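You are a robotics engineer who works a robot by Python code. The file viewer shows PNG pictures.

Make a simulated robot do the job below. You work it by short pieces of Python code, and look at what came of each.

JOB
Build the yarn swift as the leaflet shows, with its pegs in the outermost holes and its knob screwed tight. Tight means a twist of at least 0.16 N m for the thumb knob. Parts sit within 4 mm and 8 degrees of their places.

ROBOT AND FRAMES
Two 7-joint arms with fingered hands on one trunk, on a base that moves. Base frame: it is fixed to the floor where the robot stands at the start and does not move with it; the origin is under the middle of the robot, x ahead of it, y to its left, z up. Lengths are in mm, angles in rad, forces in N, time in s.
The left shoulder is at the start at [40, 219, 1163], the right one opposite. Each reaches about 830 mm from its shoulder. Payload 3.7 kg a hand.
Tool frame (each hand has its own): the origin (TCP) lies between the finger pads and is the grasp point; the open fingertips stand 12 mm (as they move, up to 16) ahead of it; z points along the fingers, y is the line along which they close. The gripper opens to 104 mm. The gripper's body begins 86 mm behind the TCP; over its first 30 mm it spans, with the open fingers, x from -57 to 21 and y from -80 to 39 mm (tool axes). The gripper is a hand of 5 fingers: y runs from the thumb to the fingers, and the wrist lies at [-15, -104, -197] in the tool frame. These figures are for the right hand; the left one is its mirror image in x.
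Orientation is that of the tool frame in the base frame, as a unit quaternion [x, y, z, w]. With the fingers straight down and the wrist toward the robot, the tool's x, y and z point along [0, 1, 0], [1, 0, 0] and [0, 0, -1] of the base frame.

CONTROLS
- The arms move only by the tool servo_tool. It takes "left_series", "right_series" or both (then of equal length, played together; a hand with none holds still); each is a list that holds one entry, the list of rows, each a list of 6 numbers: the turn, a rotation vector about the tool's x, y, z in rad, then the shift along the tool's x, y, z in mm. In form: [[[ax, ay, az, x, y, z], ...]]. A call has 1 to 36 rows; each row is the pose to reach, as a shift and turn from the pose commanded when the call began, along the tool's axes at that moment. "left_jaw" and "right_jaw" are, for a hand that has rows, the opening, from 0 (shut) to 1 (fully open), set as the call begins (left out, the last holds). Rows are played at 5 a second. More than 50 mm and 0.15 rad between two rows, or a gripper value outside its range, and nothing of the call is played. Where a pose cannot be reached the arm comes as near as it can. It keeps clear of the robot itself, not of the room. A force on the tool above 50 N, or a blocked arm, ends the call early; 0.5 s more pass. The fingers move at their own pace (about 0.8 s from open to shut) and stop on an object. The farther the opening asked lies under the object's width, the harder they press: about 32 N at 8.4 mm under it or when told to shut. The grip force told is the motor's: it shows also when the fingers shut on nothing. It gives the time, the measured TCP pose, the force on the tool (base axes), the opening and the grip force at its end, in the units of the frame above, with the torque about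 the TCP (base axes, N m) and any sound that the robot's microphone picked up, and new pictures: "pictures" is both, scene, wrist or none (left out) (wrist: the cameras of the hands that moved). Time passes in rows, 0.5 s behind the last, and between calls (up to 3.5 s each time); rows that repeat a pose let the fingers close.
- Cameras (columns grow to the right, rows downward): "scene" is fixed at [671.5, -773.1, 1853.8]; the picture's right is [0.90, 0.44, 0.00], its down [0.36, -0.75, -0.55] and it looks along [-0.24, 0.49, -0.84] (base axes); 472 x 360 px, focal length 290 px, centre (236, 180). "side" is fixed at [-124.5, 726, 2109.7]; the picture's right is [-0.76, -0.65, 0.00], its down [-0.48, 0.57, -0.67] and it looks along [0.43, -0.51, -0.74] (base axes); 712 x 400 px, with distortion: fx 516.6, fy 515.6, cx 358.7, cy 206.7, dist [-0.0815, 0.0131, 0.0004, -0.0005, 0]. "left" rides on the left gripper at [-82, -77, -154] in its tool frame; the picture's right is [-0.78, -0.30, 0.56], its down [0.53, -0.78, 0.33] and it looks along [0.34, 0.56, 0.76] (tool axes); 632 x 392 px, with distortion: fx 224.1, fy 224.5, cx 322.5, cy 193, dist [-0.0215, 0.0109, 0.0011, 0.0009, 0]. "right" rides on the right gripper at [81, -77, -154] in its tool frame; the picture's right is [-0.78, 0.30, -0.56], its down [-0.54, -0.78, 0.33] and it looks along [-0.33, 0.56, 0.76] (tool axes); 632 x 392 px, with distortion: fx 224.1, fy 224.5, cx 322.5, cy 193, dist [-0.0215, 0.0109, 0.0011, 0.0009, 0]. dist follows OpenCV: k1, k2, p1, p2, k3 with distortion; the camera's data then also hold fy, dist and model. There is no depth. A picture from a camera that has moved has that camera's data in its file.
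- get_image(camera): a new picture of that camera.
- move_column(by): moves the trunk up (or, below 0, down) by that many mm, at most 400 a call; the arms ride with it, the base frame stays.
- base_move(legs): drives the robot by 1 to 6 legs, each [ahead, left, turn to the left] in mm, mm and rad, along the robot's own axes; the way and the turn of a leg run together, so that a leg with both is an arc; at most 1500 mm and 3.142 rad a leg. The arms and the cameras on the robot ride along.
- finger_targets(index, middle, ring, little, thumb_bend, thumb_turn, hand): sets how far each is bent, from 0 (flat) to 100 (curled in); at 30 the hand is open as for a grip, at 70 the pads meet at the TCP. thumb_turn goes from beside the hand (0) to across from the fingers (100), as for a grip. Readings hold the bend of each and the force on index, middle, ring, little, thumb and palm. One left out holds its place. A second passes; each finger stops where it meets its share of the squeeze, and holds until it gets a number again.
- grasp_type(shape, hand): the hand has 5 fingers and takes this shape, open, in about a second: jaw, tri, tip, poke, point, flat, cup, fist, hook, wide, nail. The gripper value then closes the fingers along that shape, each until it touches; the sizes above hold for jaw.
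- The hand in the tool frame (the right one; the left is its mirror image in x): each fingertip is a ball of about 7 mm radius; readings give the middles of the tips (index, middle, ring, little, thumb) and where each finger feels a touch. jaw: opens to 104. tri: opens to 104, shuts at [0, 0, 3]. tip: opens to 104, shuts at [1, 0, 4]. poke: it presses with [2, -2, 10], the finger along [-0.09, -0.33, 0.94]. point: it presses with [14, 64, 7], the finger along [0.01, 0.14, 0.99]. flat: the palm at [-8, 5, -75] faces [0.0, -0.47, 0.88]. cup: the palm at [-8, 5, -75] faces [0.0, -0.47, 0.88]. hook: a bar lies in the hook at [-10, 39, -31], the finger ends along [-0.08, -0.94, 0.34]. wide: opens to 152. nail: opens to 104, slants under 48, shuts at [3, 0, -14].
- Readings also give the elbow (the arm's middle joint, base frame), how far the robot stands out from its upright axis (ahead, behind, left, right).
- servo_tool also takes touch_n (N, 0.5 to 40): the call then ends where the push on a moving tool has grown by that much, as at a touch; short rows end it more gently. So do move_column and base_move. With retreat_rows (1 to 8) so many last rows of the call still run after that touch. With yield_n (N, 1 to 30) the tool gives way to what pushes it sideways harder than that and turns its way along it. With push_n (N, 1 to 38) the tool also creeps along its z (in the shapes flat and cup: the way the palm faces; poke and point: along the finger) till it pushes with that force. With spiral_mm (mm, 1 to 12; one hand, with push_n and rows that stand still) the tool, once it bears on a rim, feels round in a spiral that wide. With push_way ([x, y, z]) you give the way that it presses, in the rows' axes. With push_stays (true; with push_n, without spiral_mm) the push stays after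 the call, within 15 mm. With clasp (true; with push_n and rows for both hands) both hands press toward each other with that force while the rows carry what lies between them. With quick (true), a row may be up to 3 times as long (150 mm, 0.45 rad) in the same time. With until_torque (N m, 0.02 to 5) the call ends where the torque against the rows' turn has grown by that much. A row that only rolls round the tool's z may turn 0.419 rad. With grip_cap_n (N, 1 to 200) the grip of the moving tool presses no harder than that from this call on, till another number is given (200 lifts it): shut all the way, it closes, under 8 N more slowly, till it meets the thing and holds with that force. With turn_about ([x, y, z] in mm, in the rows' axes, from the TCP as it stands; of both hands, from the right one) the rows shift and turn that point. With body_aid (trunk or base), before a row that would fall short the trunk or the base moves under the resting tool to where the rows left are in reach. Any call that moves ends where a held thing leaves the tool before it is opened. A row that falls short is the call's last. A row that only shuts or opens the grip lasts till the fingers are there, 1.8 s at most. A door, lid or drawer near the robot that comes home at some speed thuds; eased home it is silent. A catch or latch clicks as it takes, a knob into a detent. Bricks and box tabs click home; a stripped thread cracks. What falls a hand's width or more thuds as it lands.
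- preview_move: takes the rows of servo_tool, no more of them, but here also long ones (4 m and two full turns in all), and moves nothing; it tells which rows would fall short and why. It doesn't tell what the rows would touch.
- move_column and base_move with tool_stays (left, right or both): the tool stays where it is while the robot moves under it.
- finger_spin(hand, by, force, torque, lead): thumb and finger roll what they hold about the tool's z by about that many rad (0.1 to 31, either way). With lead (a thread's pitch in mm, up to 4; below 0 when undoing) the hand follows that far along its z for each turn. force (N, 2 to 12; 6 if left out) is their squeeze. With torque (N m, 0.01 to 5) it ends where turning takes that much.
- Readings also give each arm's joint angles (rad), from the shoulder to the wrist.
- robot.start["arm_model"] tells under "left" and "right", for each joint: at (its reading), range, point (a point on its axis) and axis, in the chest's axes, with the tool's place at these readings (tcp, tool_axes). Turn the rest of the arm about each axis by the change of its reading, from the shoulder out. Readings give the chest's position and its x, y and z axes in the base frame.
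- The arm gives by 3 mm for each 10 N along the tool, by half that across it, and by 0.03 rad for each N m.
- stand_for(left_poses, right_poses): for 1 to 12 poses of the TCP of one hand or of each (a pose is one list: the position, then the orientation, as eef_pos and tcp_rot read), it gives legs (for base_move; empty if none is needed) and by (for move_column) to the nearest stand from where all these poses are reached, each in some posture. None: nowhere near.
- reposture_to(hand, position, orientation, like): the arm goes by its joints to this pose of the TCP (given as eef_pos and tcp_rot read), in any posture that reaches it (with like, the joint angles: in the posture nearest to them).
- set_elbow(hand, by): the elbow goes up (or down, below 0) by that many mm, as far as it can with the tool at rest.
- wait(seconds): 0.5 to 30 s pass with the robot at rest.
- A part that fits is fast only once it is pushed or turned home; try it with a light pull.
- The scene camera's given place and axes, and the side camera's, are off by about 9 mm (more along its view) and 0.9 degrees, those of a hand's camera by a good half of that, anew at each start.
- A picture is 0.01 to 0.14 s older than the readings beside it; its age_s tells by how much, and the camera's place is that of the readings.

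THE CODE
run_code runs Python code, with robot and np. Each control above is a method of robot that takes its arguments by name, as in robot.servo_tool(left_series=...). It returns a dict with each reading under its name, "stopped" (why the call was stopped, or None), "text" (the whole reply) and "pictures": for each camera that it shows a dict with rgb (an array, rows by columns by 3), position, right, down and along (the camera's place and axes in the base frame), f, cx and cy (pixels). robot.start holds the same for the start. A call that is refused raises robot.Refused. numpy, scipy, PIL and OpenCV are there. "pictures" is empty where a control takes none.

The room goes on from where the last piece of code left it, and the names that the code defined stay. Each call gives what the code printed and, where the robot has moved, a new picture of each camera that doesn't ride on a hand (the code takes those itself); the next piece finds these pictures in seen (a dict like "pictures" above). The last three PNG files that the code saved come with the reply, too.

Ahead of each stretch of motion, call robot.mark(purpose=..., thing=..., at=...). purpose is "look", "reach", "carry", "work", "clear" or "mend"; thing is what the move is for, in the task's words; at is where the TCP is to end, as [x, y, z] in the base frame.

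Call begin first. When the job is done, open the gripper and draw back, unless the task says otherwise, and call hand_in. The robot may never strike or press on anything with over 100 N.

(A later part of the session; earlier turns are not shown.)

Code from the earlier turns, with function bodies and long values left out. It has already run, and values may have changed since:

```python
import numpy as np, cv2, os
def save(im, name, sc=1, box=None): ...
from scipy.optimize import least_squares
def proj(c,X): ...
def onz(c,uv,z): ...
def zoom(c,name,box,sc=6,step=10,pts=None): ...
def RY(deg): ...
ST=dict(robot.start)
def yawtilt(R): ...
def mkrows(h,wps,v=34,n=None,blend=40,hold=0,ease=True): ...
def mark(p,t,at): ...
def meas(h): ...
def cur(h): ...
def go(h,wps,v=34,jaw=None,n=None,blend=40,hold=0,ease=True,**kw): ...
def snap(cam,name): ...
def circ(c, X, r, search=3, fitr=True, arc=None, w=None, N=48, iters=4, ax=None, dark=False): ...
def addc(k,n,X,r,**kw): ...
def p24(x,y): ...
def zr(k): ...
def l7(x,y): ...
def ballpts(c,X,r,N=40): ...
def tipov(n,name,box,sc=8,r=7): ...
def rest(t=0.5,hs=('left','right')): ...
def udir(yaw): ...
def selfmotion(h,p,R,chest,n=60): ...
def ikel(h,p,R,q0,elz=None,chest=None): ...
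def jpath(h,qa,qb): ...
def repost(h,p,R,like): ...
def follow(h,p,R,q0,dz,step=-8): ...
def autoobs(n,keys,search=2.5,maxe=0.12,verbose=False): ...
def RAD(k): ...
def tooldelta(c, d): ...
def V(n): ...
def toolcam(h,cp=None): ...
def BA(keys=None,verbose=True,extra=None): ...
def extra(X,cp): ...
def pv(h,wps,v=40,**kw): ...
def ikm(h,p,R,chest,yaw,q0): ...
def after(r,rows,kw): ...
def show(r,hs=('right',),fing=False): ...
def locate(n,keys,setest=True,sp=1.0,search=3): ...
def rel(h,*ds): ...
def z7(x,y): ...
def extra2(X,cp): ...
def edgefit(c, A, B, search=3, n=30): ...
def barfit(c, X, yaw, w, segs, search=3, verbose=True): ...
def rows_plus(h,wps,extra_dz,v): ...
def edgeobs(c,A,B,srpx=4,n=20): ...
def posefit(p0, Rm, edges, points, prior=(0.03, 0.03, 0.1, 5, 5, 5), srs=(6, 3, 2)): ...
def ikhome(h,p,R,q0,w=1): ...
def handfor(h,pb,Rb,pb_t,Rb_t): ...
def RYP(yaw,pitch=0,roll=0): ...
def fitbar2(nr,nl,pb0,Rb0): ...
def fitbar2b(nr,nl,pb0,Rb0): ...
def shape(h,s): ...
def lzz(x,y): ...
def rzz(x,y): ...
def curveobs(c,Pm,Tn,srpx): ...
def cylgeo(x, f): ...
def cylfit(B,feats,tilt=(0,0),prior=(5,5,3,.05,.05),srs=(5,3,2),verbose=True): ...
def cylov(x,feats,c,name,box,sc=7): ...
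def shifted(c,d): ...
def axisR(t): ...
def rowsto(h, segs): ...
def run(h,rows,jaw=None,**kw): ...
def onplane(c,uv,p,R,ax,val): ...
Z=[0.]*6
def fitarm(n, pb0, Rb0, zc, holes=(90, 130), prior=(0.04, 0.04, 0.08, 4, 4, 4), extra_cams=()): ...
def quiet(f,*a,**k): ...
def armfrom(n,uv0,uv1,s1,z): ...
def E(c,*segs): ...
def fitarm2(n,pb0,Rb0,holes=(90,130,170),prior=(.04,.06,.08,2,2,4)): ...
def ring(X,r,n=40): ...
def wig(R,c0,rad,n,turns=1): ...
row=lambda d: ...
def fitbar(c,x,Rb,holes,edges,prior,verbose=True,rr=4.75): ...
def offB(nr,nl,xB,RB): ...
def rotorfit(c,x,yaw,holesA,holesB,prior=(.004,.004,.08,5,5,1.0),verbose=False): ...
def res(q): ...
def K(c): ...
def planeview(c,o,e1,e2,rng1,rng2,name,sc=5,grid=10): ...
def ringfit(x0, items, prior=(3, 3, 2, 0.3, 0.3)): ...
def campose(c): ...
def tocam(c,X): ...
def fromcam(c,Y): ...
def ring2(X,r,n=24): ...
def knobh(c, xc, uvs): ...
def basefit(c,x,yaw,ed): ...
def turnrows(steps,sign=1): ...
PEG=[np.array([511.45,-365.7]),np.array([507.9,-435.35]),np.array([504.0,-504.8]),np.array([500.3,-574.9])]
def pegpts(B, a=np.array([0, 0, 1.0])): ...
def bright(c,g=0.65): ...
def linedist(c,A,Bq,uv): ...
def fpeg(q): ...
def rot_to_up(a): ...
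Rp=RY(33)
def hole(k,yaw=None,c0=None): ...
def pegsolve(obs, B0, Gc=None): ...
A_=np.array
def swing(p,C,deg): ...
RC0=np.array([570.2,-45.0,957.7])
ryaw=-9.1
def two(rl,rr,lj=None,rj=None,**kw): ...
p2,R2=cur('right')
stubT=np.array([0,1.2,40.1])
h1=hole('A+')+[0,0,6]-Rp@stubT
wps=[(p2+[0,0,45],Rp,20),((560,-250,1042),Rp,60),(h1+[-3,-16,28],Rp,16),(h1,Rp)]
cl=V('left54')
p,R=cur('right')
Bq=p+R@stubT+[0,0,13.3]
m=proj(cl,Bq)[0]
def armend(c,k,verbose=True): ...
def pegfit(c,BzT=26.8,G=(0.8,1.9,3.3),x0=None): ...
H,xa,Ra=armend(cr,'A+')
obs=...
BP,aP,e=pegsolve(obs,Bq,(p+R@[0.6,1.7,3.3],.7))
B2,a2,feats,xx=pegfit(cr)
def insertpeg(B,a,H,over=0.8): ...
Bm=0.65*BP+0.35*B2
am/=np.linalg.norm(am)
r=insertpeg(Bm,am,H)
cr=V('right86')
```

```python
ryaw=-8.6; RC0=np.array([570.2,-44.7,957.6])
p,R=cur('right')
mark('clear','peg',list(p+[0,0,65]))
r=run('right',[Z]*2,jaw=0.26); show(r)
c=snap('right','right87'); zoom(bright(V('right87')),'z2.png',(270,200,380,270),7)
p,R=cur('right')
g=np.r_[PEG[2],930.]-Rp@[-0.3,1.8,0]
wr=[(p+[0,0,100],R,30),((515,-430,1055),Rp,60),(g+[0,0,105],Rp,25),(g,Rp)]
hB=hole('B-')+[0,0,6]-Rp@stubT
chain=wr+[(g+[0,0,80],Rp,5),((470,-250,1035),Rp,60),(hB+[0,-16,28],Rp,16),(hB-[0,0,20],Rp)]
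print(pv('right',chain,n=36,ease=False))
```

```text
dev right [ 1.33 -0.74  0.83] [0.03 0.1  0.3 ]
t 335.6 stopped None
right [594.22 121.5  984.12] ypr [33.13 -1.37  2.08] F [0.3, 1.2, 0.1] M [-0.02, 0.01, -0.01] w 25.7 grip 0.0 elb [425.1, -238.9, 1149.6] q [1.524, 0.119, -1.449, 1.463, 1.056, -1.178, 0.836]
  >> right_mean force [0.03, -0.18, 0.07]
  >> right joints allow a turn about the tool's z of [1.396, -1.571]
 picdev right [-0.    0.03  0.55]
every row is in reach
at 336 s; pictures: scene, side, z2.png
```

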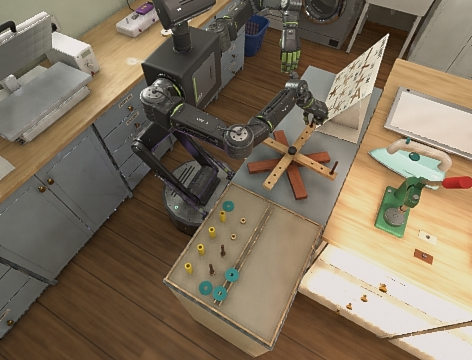

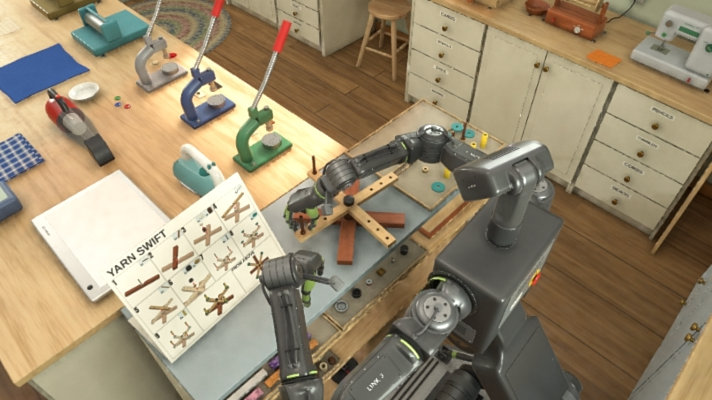

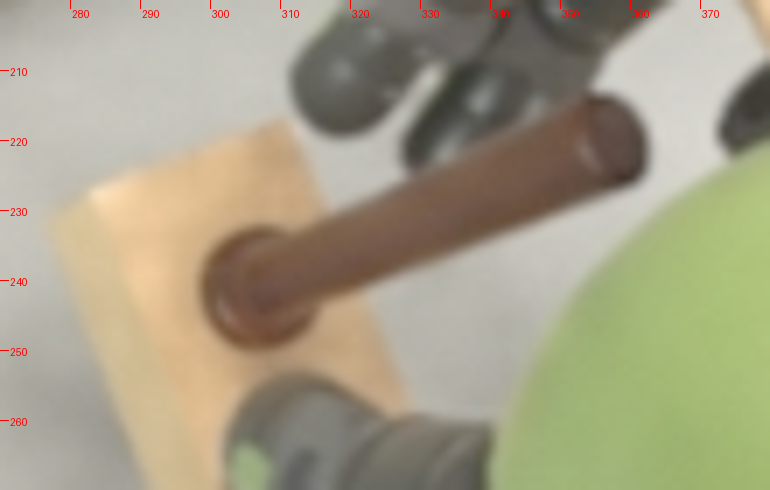

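```python
mark('reach','peg',list(g))
r=go('right',wr,v=40); show(r)
c=snap('right','right88'); c=V('right88')
zoom(bright(c),'z1.png',(280,190,400,280),6,pts=proj(c,pegpts(np.r_[PEG[2],903])))
p,R=cur('right')
X,r_,e=circ(c,np.r_[PEG[2],973.3],4.8,search=2,fitr=False,arc=[(-110,60)]); X2,r_,e2=circ(c,np.r_[PEG[2],904.5],8,search=2,fitr=False,arc=[(60,260)])
print(R.T@(X-p),R.T@(X2-p),e,e2)
```

```text
dev right [-0.93  0.13 -1.9 ] [ 0.25 -0.26  0.03]
t 341.4 stopped None
right [ 501.87 -505.47  929.06] ypr [33.01 -0.2   0.03] F [-0.3, 0.8, -1.0] M [0.01, 0.0, -0.01] w 25.7 grip 0.1 elb [133.9, -535.7, 1160.3] q [1.124, 1.564, -1.244, 1.501, 2.033, -0.956, -0.808]
  >> right joints allow a turn about the tool's z of [3.491, -2.269]
 picdev right [-1.75 -1.32 -0.81]
[ -2.87   3.88 -44.5 ] [-2.21  2.76 24.3 ] 0.1746042051518463 0.20116763536764837
at 341 s; pictures: scene, side, z1.png
```

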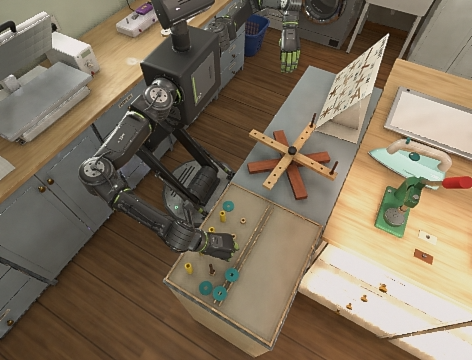

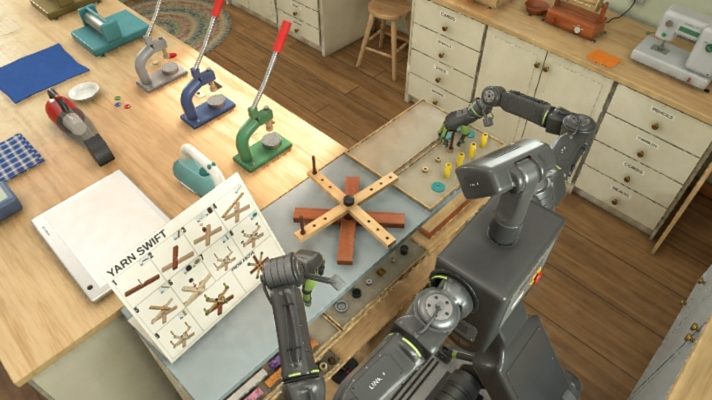

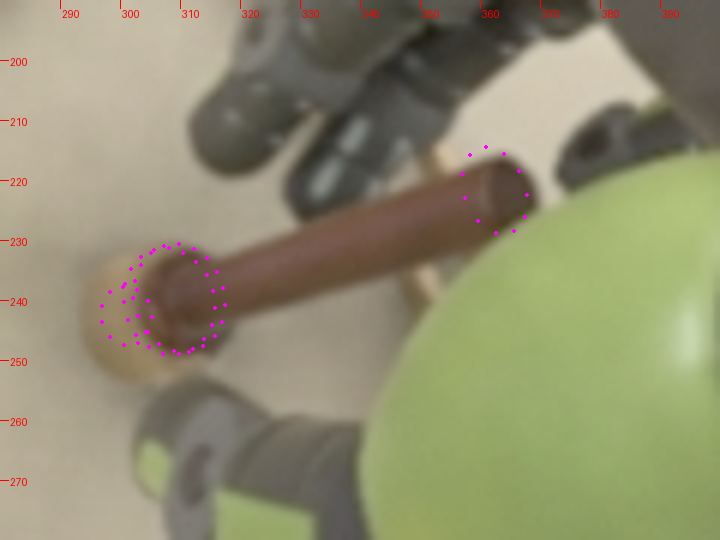

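```python
d=[0,0,0,-1.6,1.0,-1.0]
r=run('right',[d]*5,jaw=0.013,grip_cap_n=3); show(r,fing=True)
c=snap('right','right89'); zoom(bright(V('right89')),'z2.png',(280,190,400,280),6)
ff=ST['right_finger forces']; ok=min(ff[0],ff[1],ff[4])>0.7
p,R=cur('right'); Rq=RY(60)
hB=hole('B-')+[0,0,6]-Rq@stubT
wps=[(p+[0,0,3],R,1),(p+[0,0,80],Rp,25),((450,-250,1035),RY(50),60),(hB+[2,-16,26],Rq,16),(hB,Rq)]
print(ok,hB,rows_plus('right',wps,20,36))
rows=np.array(mkrows('right',wps,36)); print(np.round([R@rw[3:] for rw in rows[:5]],1))
```

```text
dev right [ 0.3   1.1  -1.39] [ 0.11 -0.17  0.05]
t 342.9 stopped None
right [ 503.08 -506.42  929.43] ypr [32.99 -0.21  0.06] F [0.0, -0.6, 0.5] M [0.05, -0.02, -0.01] w 0.4 grip 2.8 elb [133.6, -537.0, 1160.9] q [1.127, 1.557, -1.239, 1.494, 2.028, -0.963, -0.805]
  tips [[9.2, 5.0, 3.9], [-8.4, 10.4, 4.0], [-25.3, -6.8, -58.1], [-36.1, -7.8, -63.9], [0.6, -8.9, 2.2]] ff [1.5, 2.8, 0.0, 0.1, 3.6, 0.1] touch [[4.1, 3.0, 4.4], [-3.4, 5.6, 4.1], None, None, [-0.9, -2.3, 3.9]]
  >> right_mean force [0.19, 0.09, -0.11]
  >> right joints allow a turn about the tool's z of [3.491, -2.269]
 picdev right [0.73 0.09 0.27]
True [ 401.51  -20.32 1003.7 ] ('every row is in reach', 20)
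[[ -0.    0.    8.1]
 [ -0.    0.   27.7]
 [ -0.    0.2  58.9]
 [ -4.3  20.6  81.9]
 [-11.   53.1  85.3]]
at 343 s; pictures: scene, side, z2.png
```

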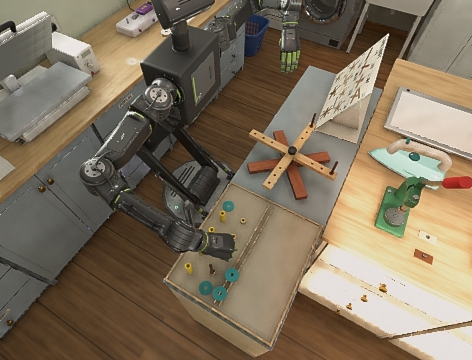

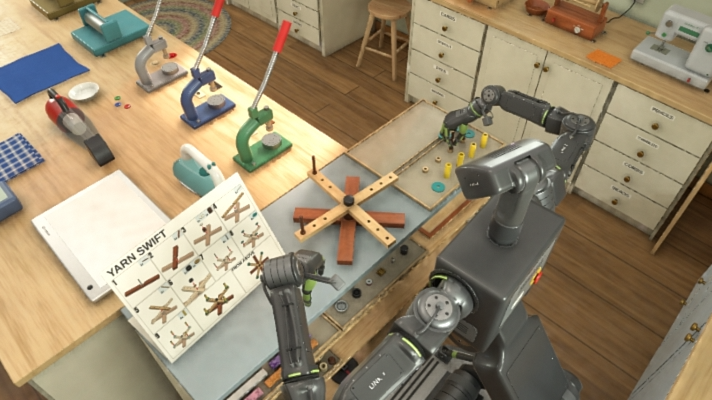

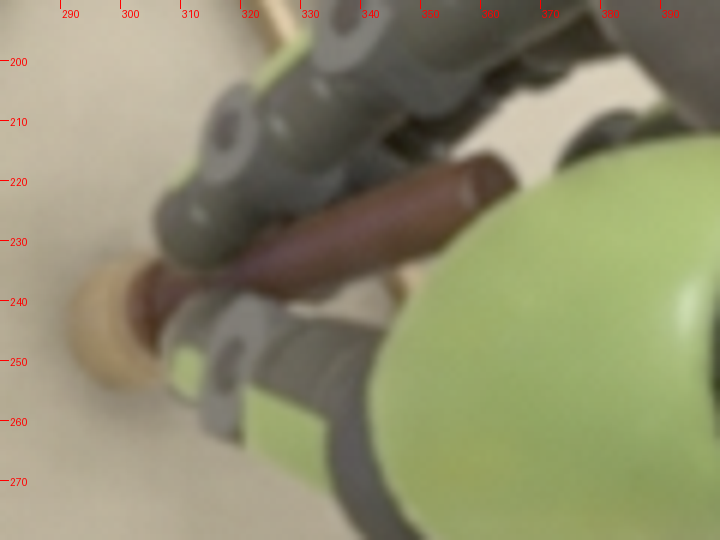

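```python
mark('carry','peg',list(hB-[0,0,19]))
p,R=cur('right')
r=run('right',rowsto('right',[(p+[0,0,3],R,1),(p+[0,0,9],R,1),(p+[0,0,17],R,1),(p+[0,0,24],R,1)])); show(r,fing=True)
c=snap('right','right90'); c=V('right90'); p2,R2=cur('right')
zoom(bright(c),'z1.png',(280,190,400,280),8,pts=proj(c,pegpts(np.r_[PEG[2],903]+p2-p)))
```

```text
dev right [-0.73  1.4  -0.39] [ 0.1  -0.15  0.04]
t 344.1 stopped None
right [ 503.09 -506.13  953.41] ypr [33.   -0.23  0.06] F [0.5, 0.9, -1.3] M [0.0, 0.0, -0.03] w 0.5 grip 3.4 elb [131.5, -536.1, 1161.9] q [1.161, 1.562, -1.197, 1.501, 2.002, -1.028, -0.764]
  tips [[9.2, 5.0, 3.9], [-7.8, 9.7, 4.5], [-24.5, -5.8, -60.3], [-37.3, -7.3, -65.6], [0.0, -8.9, 3.0]] ff [2.7, 3.6, 0.0, 0.2, 3.7, 0.0] touch [[3.5, 2.8, 4.4], [-4.2, 6.2, 4.0], None, None, [-0.6, -3.0, 2.9]]
  >> right joints allow a turn about the tool's z of [3.665, -2.094]
 picdev right [ 0.79 -0.38  0.74]
at 344 s; pictures: scene, side, z1.png
```

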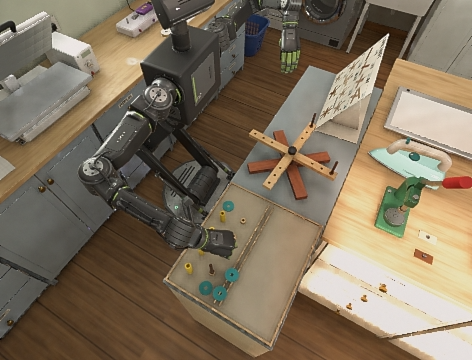

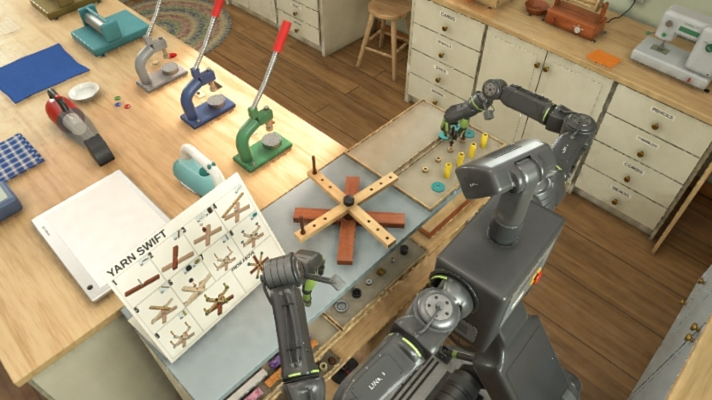

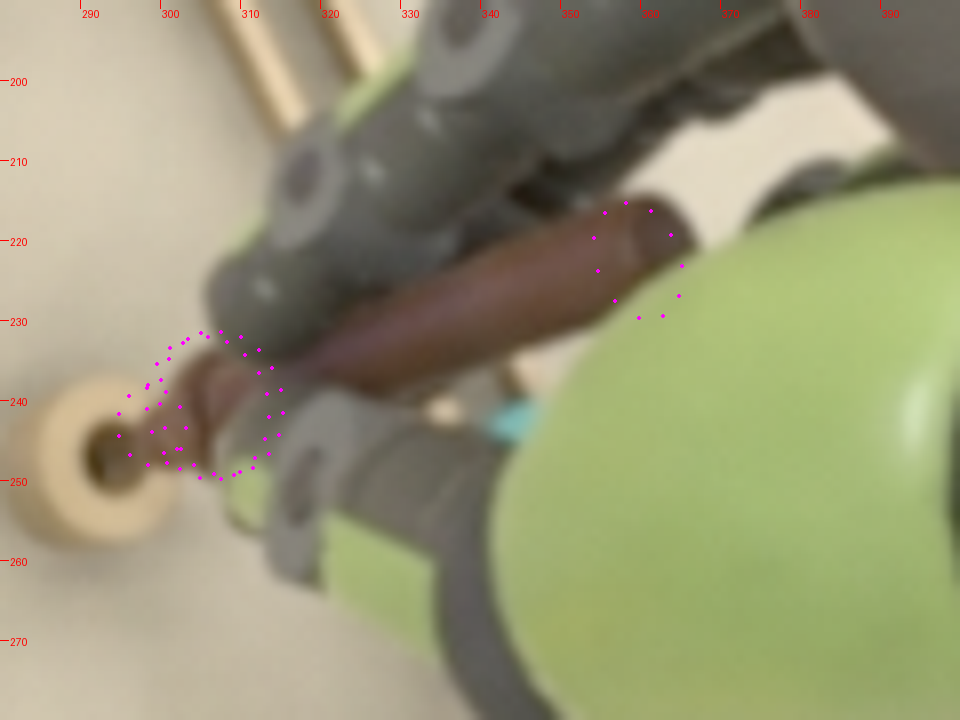

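```python
p,R=cur('right'); stubT=np.array([-1.5,1.0,39.8])
hB=hole('B-')+[0,0,6]-Rq@stubT
wps=[(p+[0,0,50],Rp,22),((450,-250,1035),RY(50),60),(hB+[2,-16,26],Rq,16),(hB,Rq)]
r=go('right',wps,v=38); show(r,fing=True)
cr=snap('right','right91'); cl=snap('left','left55'); cr=V('right91'); cl=V('left55')
p,R=cur('right'); Bq=p+R@stubT+[0,0,13.3]
H,xa,Ra=armend(cr,'B-'); print(H,xa,yawtilt(Ra))
zoom(bright(cr),'z1.png',(270,200,380,270),10,pts=proj(cr,np.vstack([pegpts(Bq),ring(H,4.75,12)])))
save(cr,'r.png',2); m=proj(cl,Bq)[0]; zoom(bright(cl),'z2.png',(m[0]-50,m[1]-50,m[0]+30,m[1]+25),10,pts=proj(cl,np.vstack([pegpts(Bq),ring(H,4.75,8)])))
```

```text
dev right [-1.01  1.5  -0.9 ] [ 0.   -0.   -0.13]
t 348.9 stopped None
right [ 399.81  -18.65 1002.95] ypr [59.93  0.    0.  ] F [0.9, 0.5, -0.9] M [0.02, 0.03, -0.01] w 0.1 grip 3.1 elb [367.8, -404.8, 1126.6] q [1.4, 0.668, -1.244, 2.354, 1.253, -1.292, 0.632]
  tips [[8.4, 5.5, 4.7], [-7.8, 9.7, 4.5], [-25.3, -6.5, -60.9], [-35.9, -6.5, -65.5], [-0.1, -7.7, 2.7]] ff [1.8, 3.2, 0.0, 0.0, 3.4, 0.0] touch [[3.8, 4.1, 4.2], [-3.9, 6.5, 5.6], None, None, [-0.1, -1.8, 3.2]]
  >> right joints allow a turn about the tool's z of [2.793, -3.665]
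 picdev right [ 0.42 -0.89 -0.81]
 picdev left [ 0.79 -0.05 -0.66]
  skip 90 5.764797159271493 0.28572011777521
  skip 130 7.785571890201453 0.35063723506238365
  e [70. 16.  0.] [160.  16.   0.] 12 0.37 1.35
  e [ 70. -16.   0.] [160. -16.   0.] 10 -0.04 0.73
[401.88 -20.51 956.99] [570.48 -42.3  957.44] [82.64  0.04 -0.15]
at 349 s; pictures: scene, side, z1.png, r.png, z2.png
```

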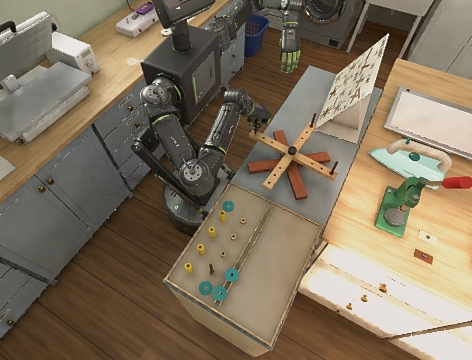

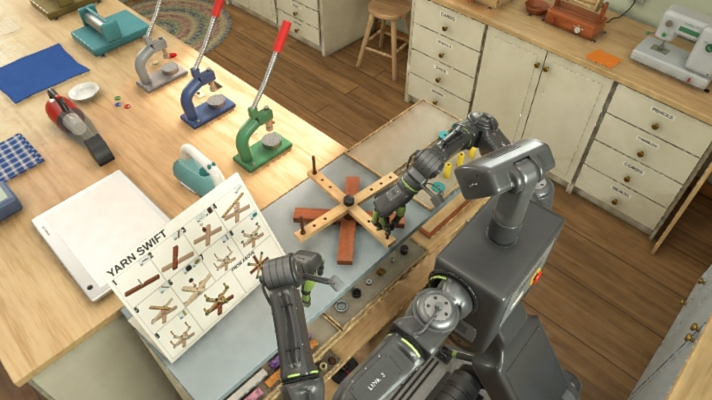

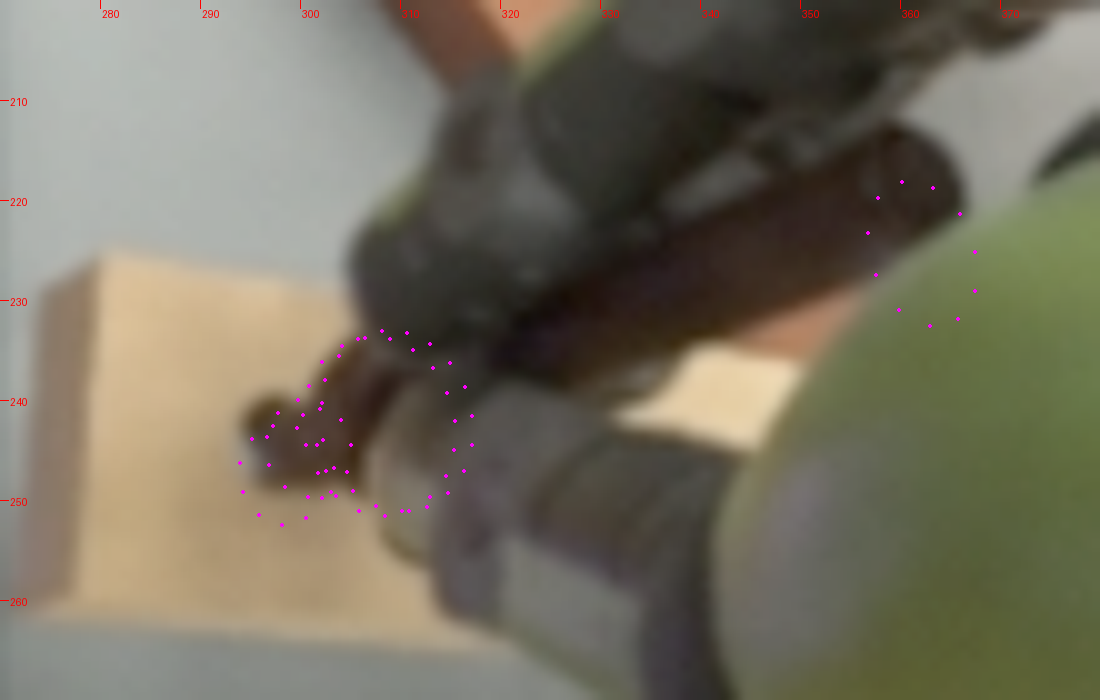

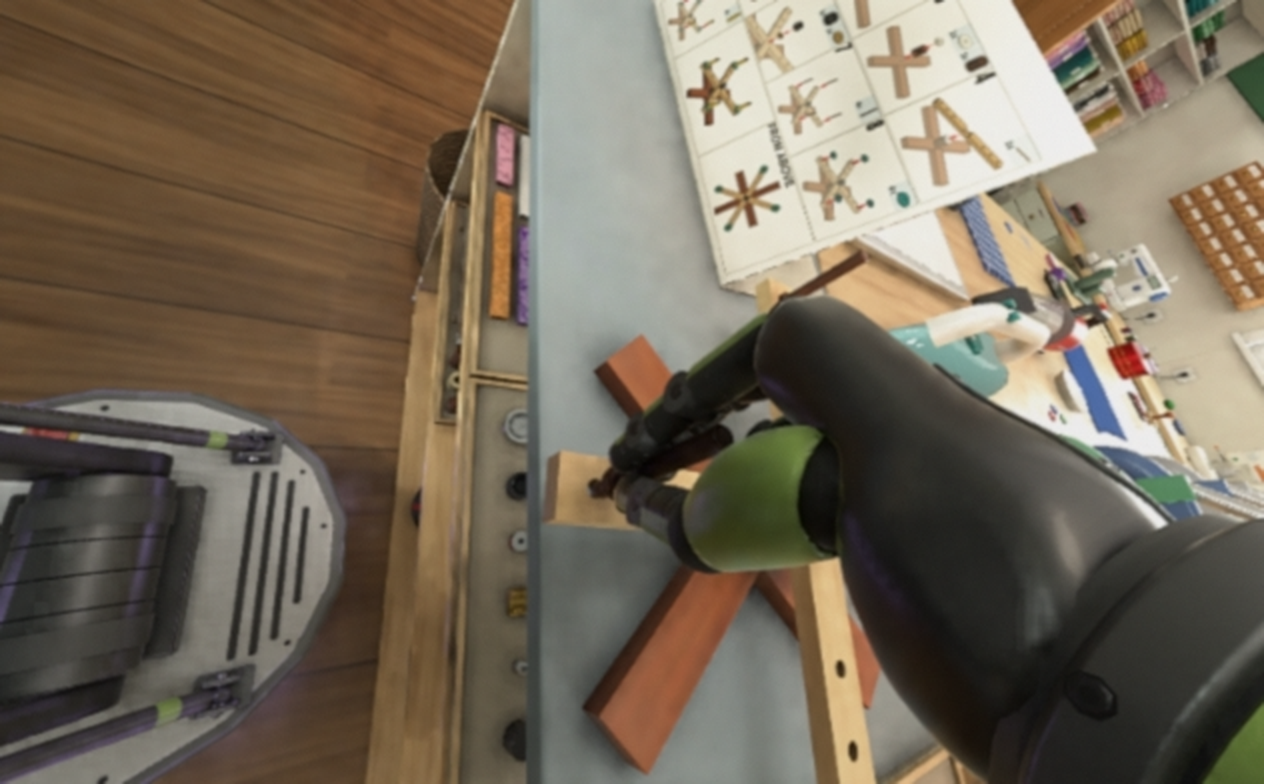

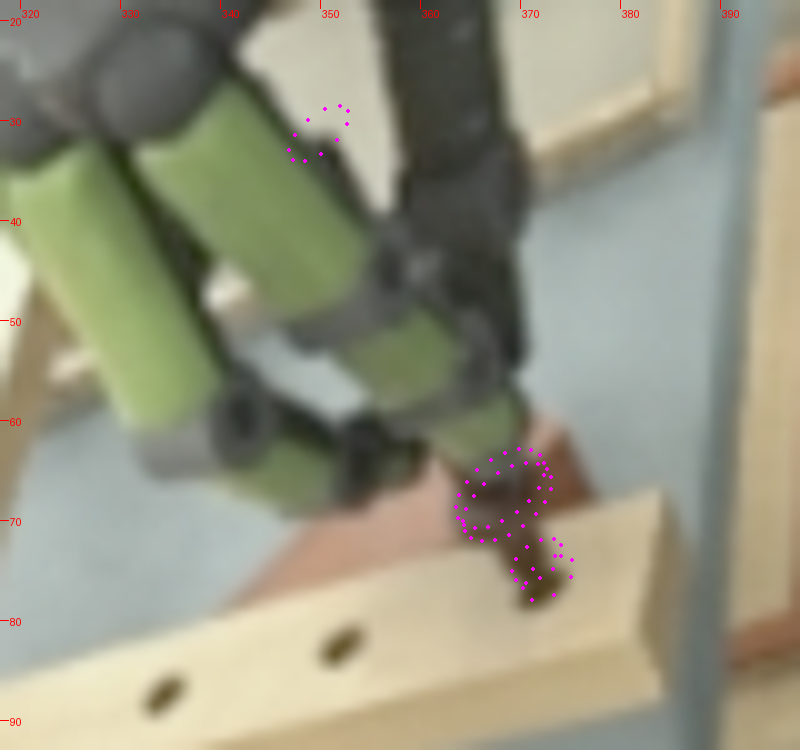

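```python
def endfit(c,k,H0):
    yw=ryaw+{'A+':0,'B+':-90,'A-':180,'B-':90}[k]
    x,Rb=posefit(np.array(H0,float),RY(yw),E(c,((20,-13),(20,13)),((2,16),(18,16)),((-8,-16),(18,-16))),[],prior=(.003,.003,.01,4,4,.4),srs=(4,2,2))
    return x,Rb
c1=onz(cr,A_([280.3,224.5]),957.5); c2=onz(cr,A_([277.5,260.3]),957.5); print(c1,c2,np.linalg.norm(c1-c2))
H0=(c1+c2)/2+20*RY(ryaw)[:,1]; print(H0,onz(cr,A_([298.3,244.]),957.5))
H,Ra=endfit(cr,'B-',H0); print(H,yawtilt(Ra))
oL=np.mean([A_(uv)-proj(cl,H+s*RY(ryaw)[:,1])[0] for uv,s in (((352.2,82.6),40),((334.4,87.5),80))],axis=0); print(oL,proj(cl,H)+oL)
obs=[(cr,71,A_([361.3,219]),.6,'p'),(cr,50,A_([345,226.3]),.5,'l'),(cr,1.5,A_([309,241.8]),.9,'p'),(cr,-13,A_([300.5,245]),1.,'p'),(cl,1.5,A_([367.8,67.6])-oL,.5,'p'),(cl,-8,A_([370.3,72])-oL,.4,'l')]
BP,aP,e=pegsolve(obs,Bq,(p+R@[-1.0,2.5,3.5],.8)); print(BP,aP,e,'stub-hole',BP-13*aP-H)
zoom(bright(cr,.5),'z1.png',(270,200,380,270),10,pts=proj(cr,np.vstack([pegpts(BP,aP),ring(H,4.75,12)])))
```

```text
[384.54   2.05 957.5 ] [379.2  -30.52 957.5 ] 33.008568370694725
[401.64 -17.23 957.5 ] [401.92 -17.3  957.5 ]
  e [ 20. -13.   0.] [20. 13.  0.] 20 0.03 0.08
  e [ 2. 16.  0.] [18. 16.  0.] 20 -0.04 0.08
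  e [ -8. -16.   0.] [ 18. -16.   0.] 20 0.11 0.17
[396.56 -19.96 968.37] [80.97 -0.    0.  ]
[-0.36  6.03] [[372.95  75.98]]
[398.65 -19.96 981.69] [-0.02  0.06  1.  ] [ 0.9 -0.5 -0.1  0.2  0.9  1.1  1.1  1.4  4.5  1.7 -0.6 -0.2  3.7  4.8  2.  -0. ] stub-hole [ 2.41 -0.78  0.35]
at 349 s; pictures: z1.png
```

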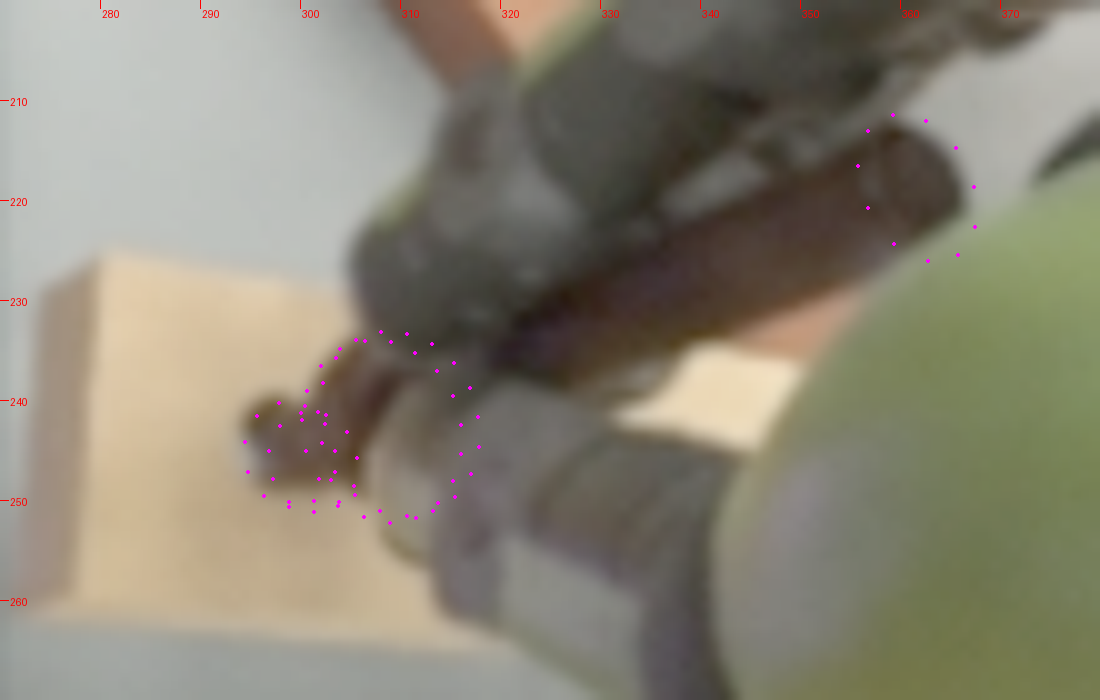

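```python
import inspect
np.set_printoptions(precision=2,suppress=True)
H=A_([401.8,-17.3,957.5])
Rr=RY(ryaw)
h40=H+Rr@A_([0,40,0.]); h80=H+Rr@A_([0,80,0.])
oL=np.mean([A_([352.2,82.6])-proj(cl,h40)[0],A_([334.4,87.5])-proj(cl,h80)[0]],axis=0)
print(oL,A_([352.2,82.6])-proj(cl,h40)[0],A_([334.4,87.5])-proj(cl,h80)[0])
p,R=cur('right')
obs=[(cr,71,A_([361.3,219]),0.6,'p'),(cr,50,A_([345,226.3]),0.5,'l'),(cr,1.5,A_([309,241.8]),0.9,'p'),(cr,-13,A_([300.5,245]),1.0,'p'),(cl,1.5,A_([367.8,67.6])-oL,0.5,'p'),(cl,-8,A_([370.3,72])-oL,0.4,'l')]
B,a,res=pegsolve(obs,Bq,(p+R@A_([-1,2.5,3.5]),1.0))
print(B,a,res,'stub',B-13*a, R.T@(B-13*a-p))
zoom(cr,'z1.png',(260,195,390,280),8,pts=np.vstack([proj(cr,pegpts(B,a)),proj(cr,ring(H,4.8,16))]))
zoom(cl,'z2.png',(325,40,405,105),10,pts=np.vstack([proj(cl,pegpts(B,a)),proj(cl,ring(H,4.8,16))])+oL)
```

```text
[-0.53 -0.14] [-0.57 -0.02] [-0.5  -0.26]
[401.72 -18.51 976.02] [0.01 0.06 1.  ] [ 0.2  0.2  0.2 -0.3  0.   0.5  0.2  0.1  0.1  0.  -0.   0.1 -0.1  0.2 -0.1  0. ] stub [401.62 -19.23 963.04] [-1.56  0.61 39.65]
at 349 s; pictures: z1.png, z2.png
```

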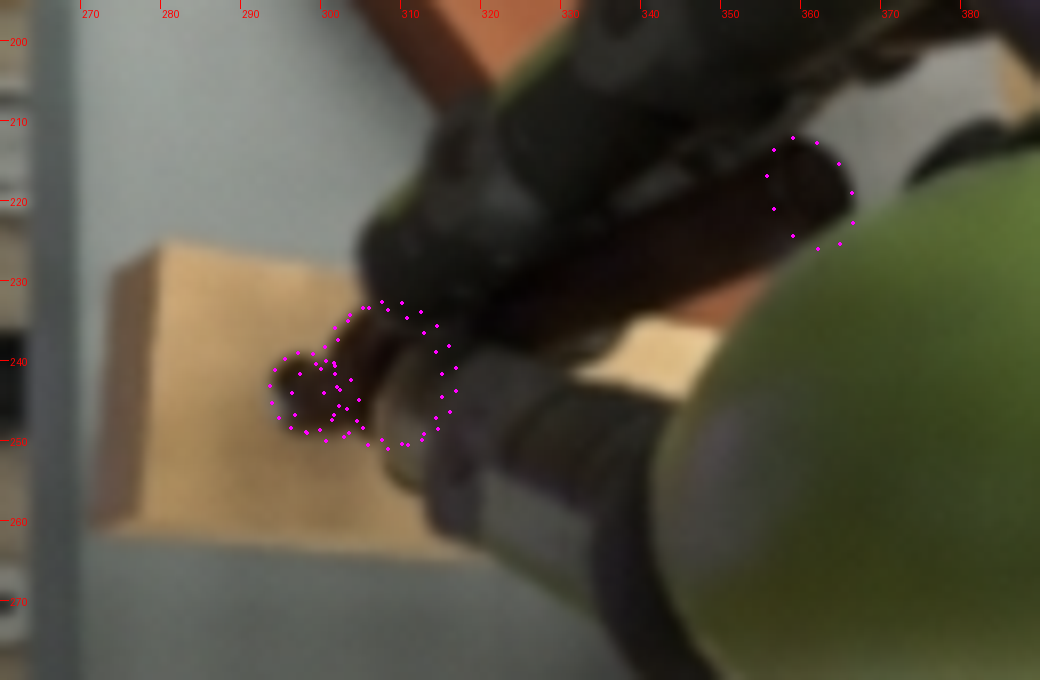

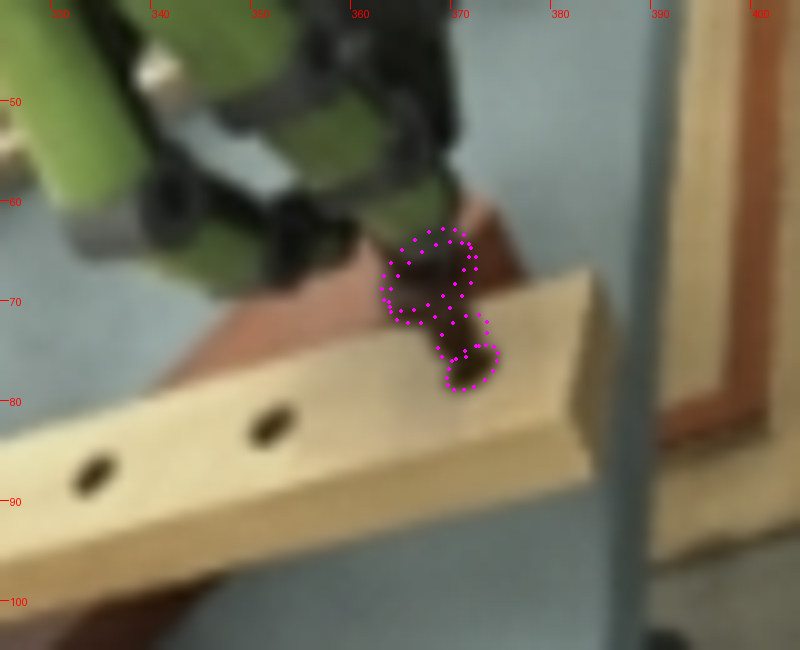

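```python
mark('carry','brown peg',(402,-17,983))
r=insertpeg(B,a,H); show(r,fing=True)
cr=snap('right','right92'); cl=snap('left','left56')
zoom(cr,'z1.png',(260,195,390,280),8,pts=proj(cr,pegpts(H)))
zoom(cl,'z2.png',(325,40,405,105),10,pts=proj(cl,pegpts(H))+oL)
```

```text
dev right [ 0.36 -1.18 -0.39] [-0.12  0.23 -0.08]
t 350.7 stopped None
right [399.93 -19.53 983.18] ypr [59.87 -2.88  1.24] F [-0.1, -0.3, -0.7] M [-0.02, 0.03, 0.01] w 0.1 grip 3.1 elb [356.2, -416.3, 1108.7] q [1.319, 0.719, -1.258, 2.377, 1.176, -1.213, 0.611]
  tips [[8.0, 3.8, 4.0], [-9.6, 9.2, 4.1], [-25.3, -6.5, -60.9], [-35.9, -6.5, -65.5], [1.1, -8.2, 2.8]] ff [2.1, 3.5, 0.0, 0.1, 3.0, 0.0] touch [[4.0, 4.2, 3.1], [-4.9, 6.4, 4.5], None, None, [0.2, -2.0, 2.8]]
  >> right joints allow a turn about the tool's z of [2.094, -3.665]
 picdev right [ 0.97 -1.89 -0.37]
at 351 s; pictures: scene, side, z1.png, z2.png
```

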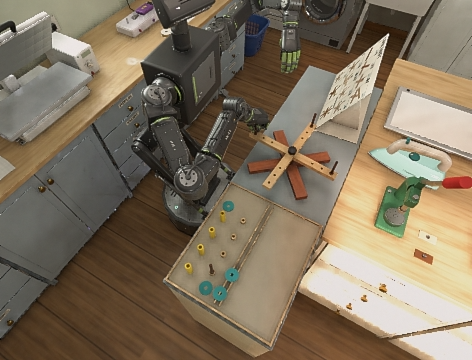

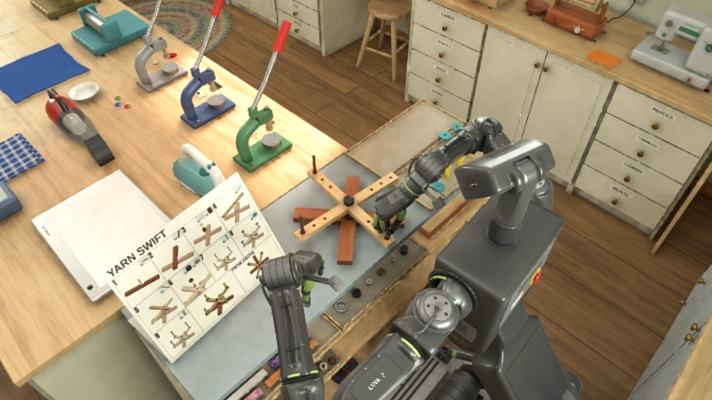

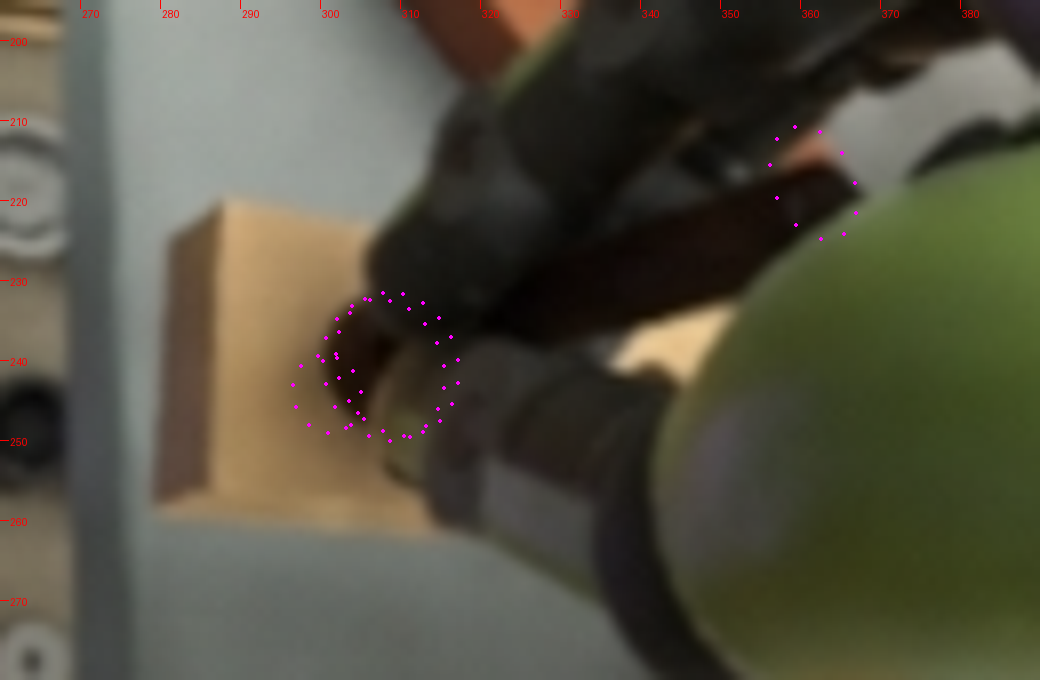

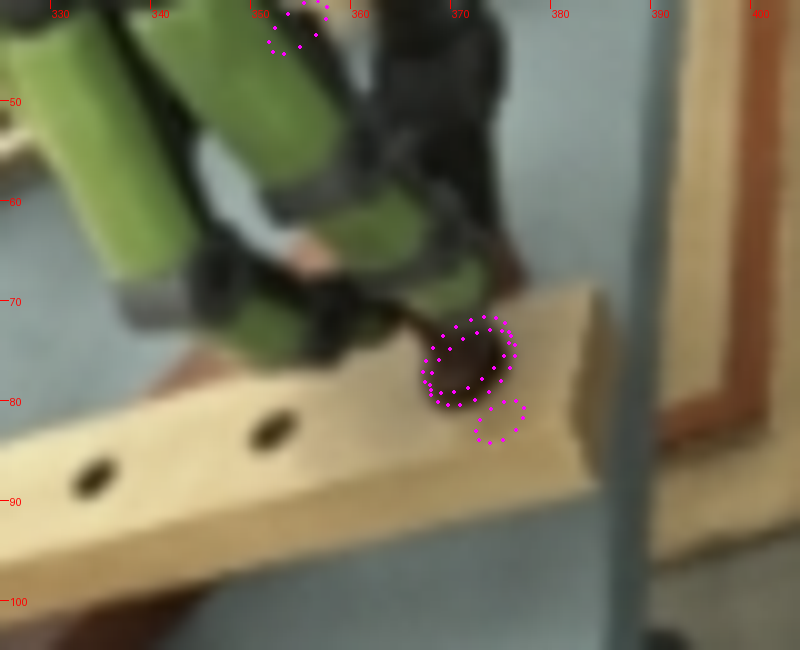

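```python
p,R=cur('right')
mark('clear','brown peg',p+[0,0,100])
r=run('right',[Z]*2,jaw=0.26)
tp=A_([PEG[3][0],PEG[3][1],930.])-Rp@A_([-0.3,1.8,0])
wps=[(p+[0,0,100],R,30),(tp+[0,0,105],Rp,25),(tp,Rp)]
print(yawtilt(Rp),tp); print(pv('right',wps))
```

```text
dev right [ 0.17 -0.48 -0.31] [-0.12  0.14 -0.02]
[33.  0.  0.] [ 498.63 -575.63  930.  ]
every row is in reach
at 352 s; pictures: scene, side
```

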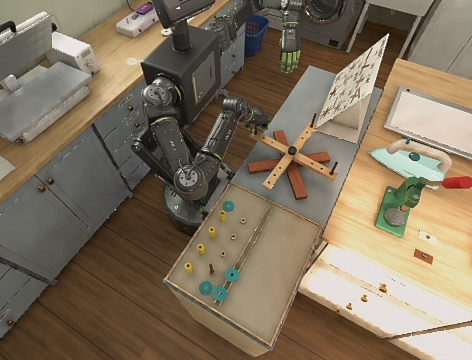

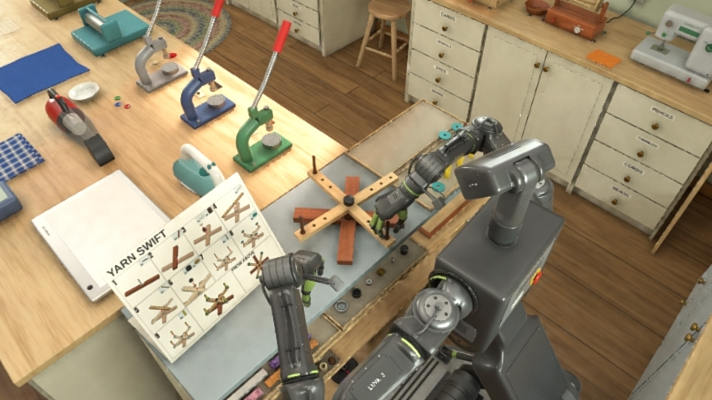

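```python
mark('reach','brown peg',tp)
r=go('right',wps,v=40,touch_n=None) if False else go('right',wps,v=40)
show(r,fing=True)
cr=snap('right','right93'); cl=snap('left','left57')
Bp=A_([PEG[3][0],PEG[3][1],902.])
zoom(cr,'z1.png',(260,175,400,290),7,pts=proj(cr,pegpts(Bp)))
zoom(cl,'z2.png',(180,0,420,140),4,pts=np.vstack([proj(cl,pegpts(hole(k))) for k in('B-','B+')]))
```

```text
dev right [ 0.87  2.73 -0.1 ] [ 0.4  -0.22  0.28]
t 357.7 stopped None
right [ 499.06 -574.26  929.95] ypr [33.16 -0.22  0.12] F [0.4, -0.1, 0.0] M [-0.02, -0.06, -0.04] w 25.7 grip 0.1 elb [145.4, -534.1, 1150.2] q [0.953, 1.503, -1.016, 1.203, 2.11, -1.119, -1.04]
  tips [[8.2, 20.4, 4.0], [-9.3, 20.3, 3.9], [-24.2, -6.6, -54.8], [-36.6, -7.7, -61.8], [-0.5, -21.6, 3.2]] ff [0.0, 0.0, 0.0, 0.1, 0.1, 0.0] touch None
  >> right joints allow a turn about the tool's z of [3.84, -0.873]
 picdev right [ 1.54  0.52 -1.02]
 picdev left [-0.08 -1.27  0.43]
at 358 s; pictures: scene, side, z1.png, z2.png
```

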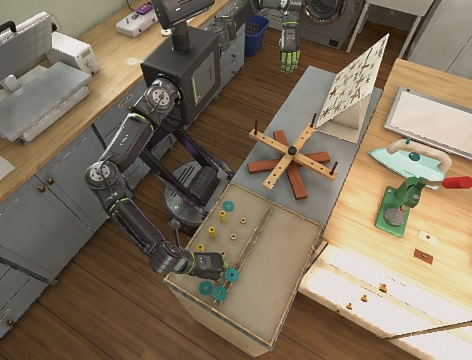

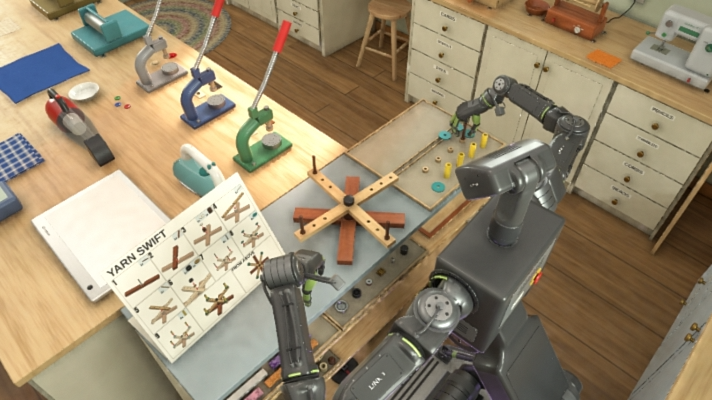

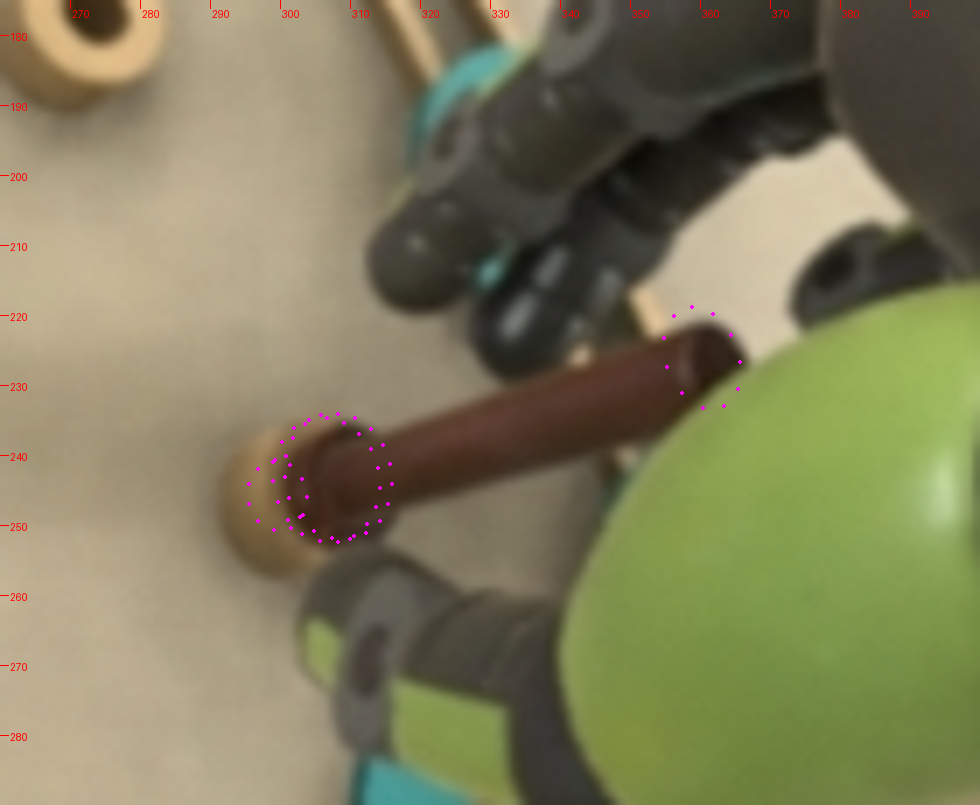

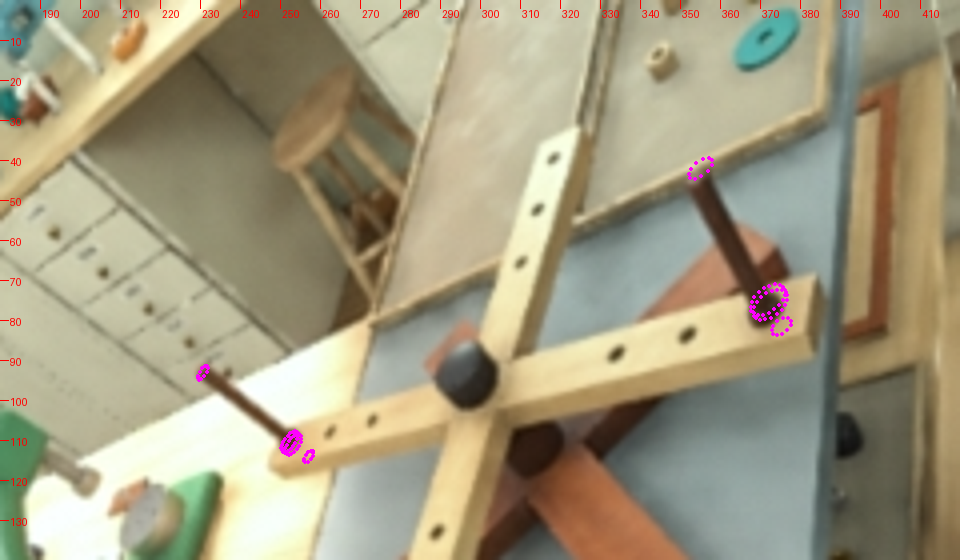

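```python
p,R=cur('right')
obs=[(cr,71,A_([360.8,227.3]),0.7,'p'),(cr,45,A_([335,236]),0.5,'l'),(cr,1.5,A_([308.8,244.0]),0.5,'p')]
def f(q):
    B=np.r_[q,902.]
    return np.concatenate([(proj(cr,B+[0,0,1.5])[0]-[308.8,244.0])/0.5,(proj(cr,B+[0,0,71])[0]-[360.8,227.3])/1.0,[linedist(cr,B+[0,0,30],B+[0,0,60],A_([335,236.]))/0.5]])
s=least_squares(f,Bp[:2]); print(s.x,s.fun, R.T@(np.r_[s.x,930]-p))
```

```text
[ 500.72 -576.1 ] [-0.37  0.31  0.86  0.06  0.36] [-2.31 -0.14 -0.4 ]
at 358 s; pictures: none, as the robot has not moved
```

```python
mark('reach','brown peg',p+R@A_([-2,-1.9,0]))
row=[0,0,0,-2.0,-1.7,0]
r=run('right',[row]*5,jaw=0.013,grip_cap_n=3); show(r,fing=True)
cr=snap('right','right94')
zoom(cr,'z1.png',(260,175,400,290),7,pts=proj(cr,pegpts(np.r_[s.x,902])))
```

```text
dev right [-0.15  1.59 -0.1 ] [ 0.16 -0.08  0.13]
t 359.2 stopped None
right [ 499.21 -576.27  929.57] ypr [33.19 -0.29  0.15] F [-0.6, 0.4, 0.3] M [0.02, -0.02, 0.01] w 0.1 grip 2.8 elb [149.5, -531.9, 1148.1] q [0.953, 1.499, -1.014, 1.187, 2.114, -1.127, -1.051]
  tips [[8.3, 4.3, 4.7], [-9.0, 5.3, 4.0], [-25.3, -7.2, -57.8], [-35.9, -8.3, -64.4], [-1.4, -11.3, 3.0]] ff [3.7, 2.1, 0.0, 0.1, 3.7, 0.0] touch [[3.7, 1.2, 4.8], [-3.4, 3.4, 3.7], None, None, [0.5, -4.7, 2.5]]
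  >> right_mean force [0.27, -0.06, 0.55]
  >> right joints allow a turn about the tool's z of [3.84, -0.873]
 picdev right [ 0.25 -1.51  0.24]
at 359 s; pictures: scene, side, z1.png
```

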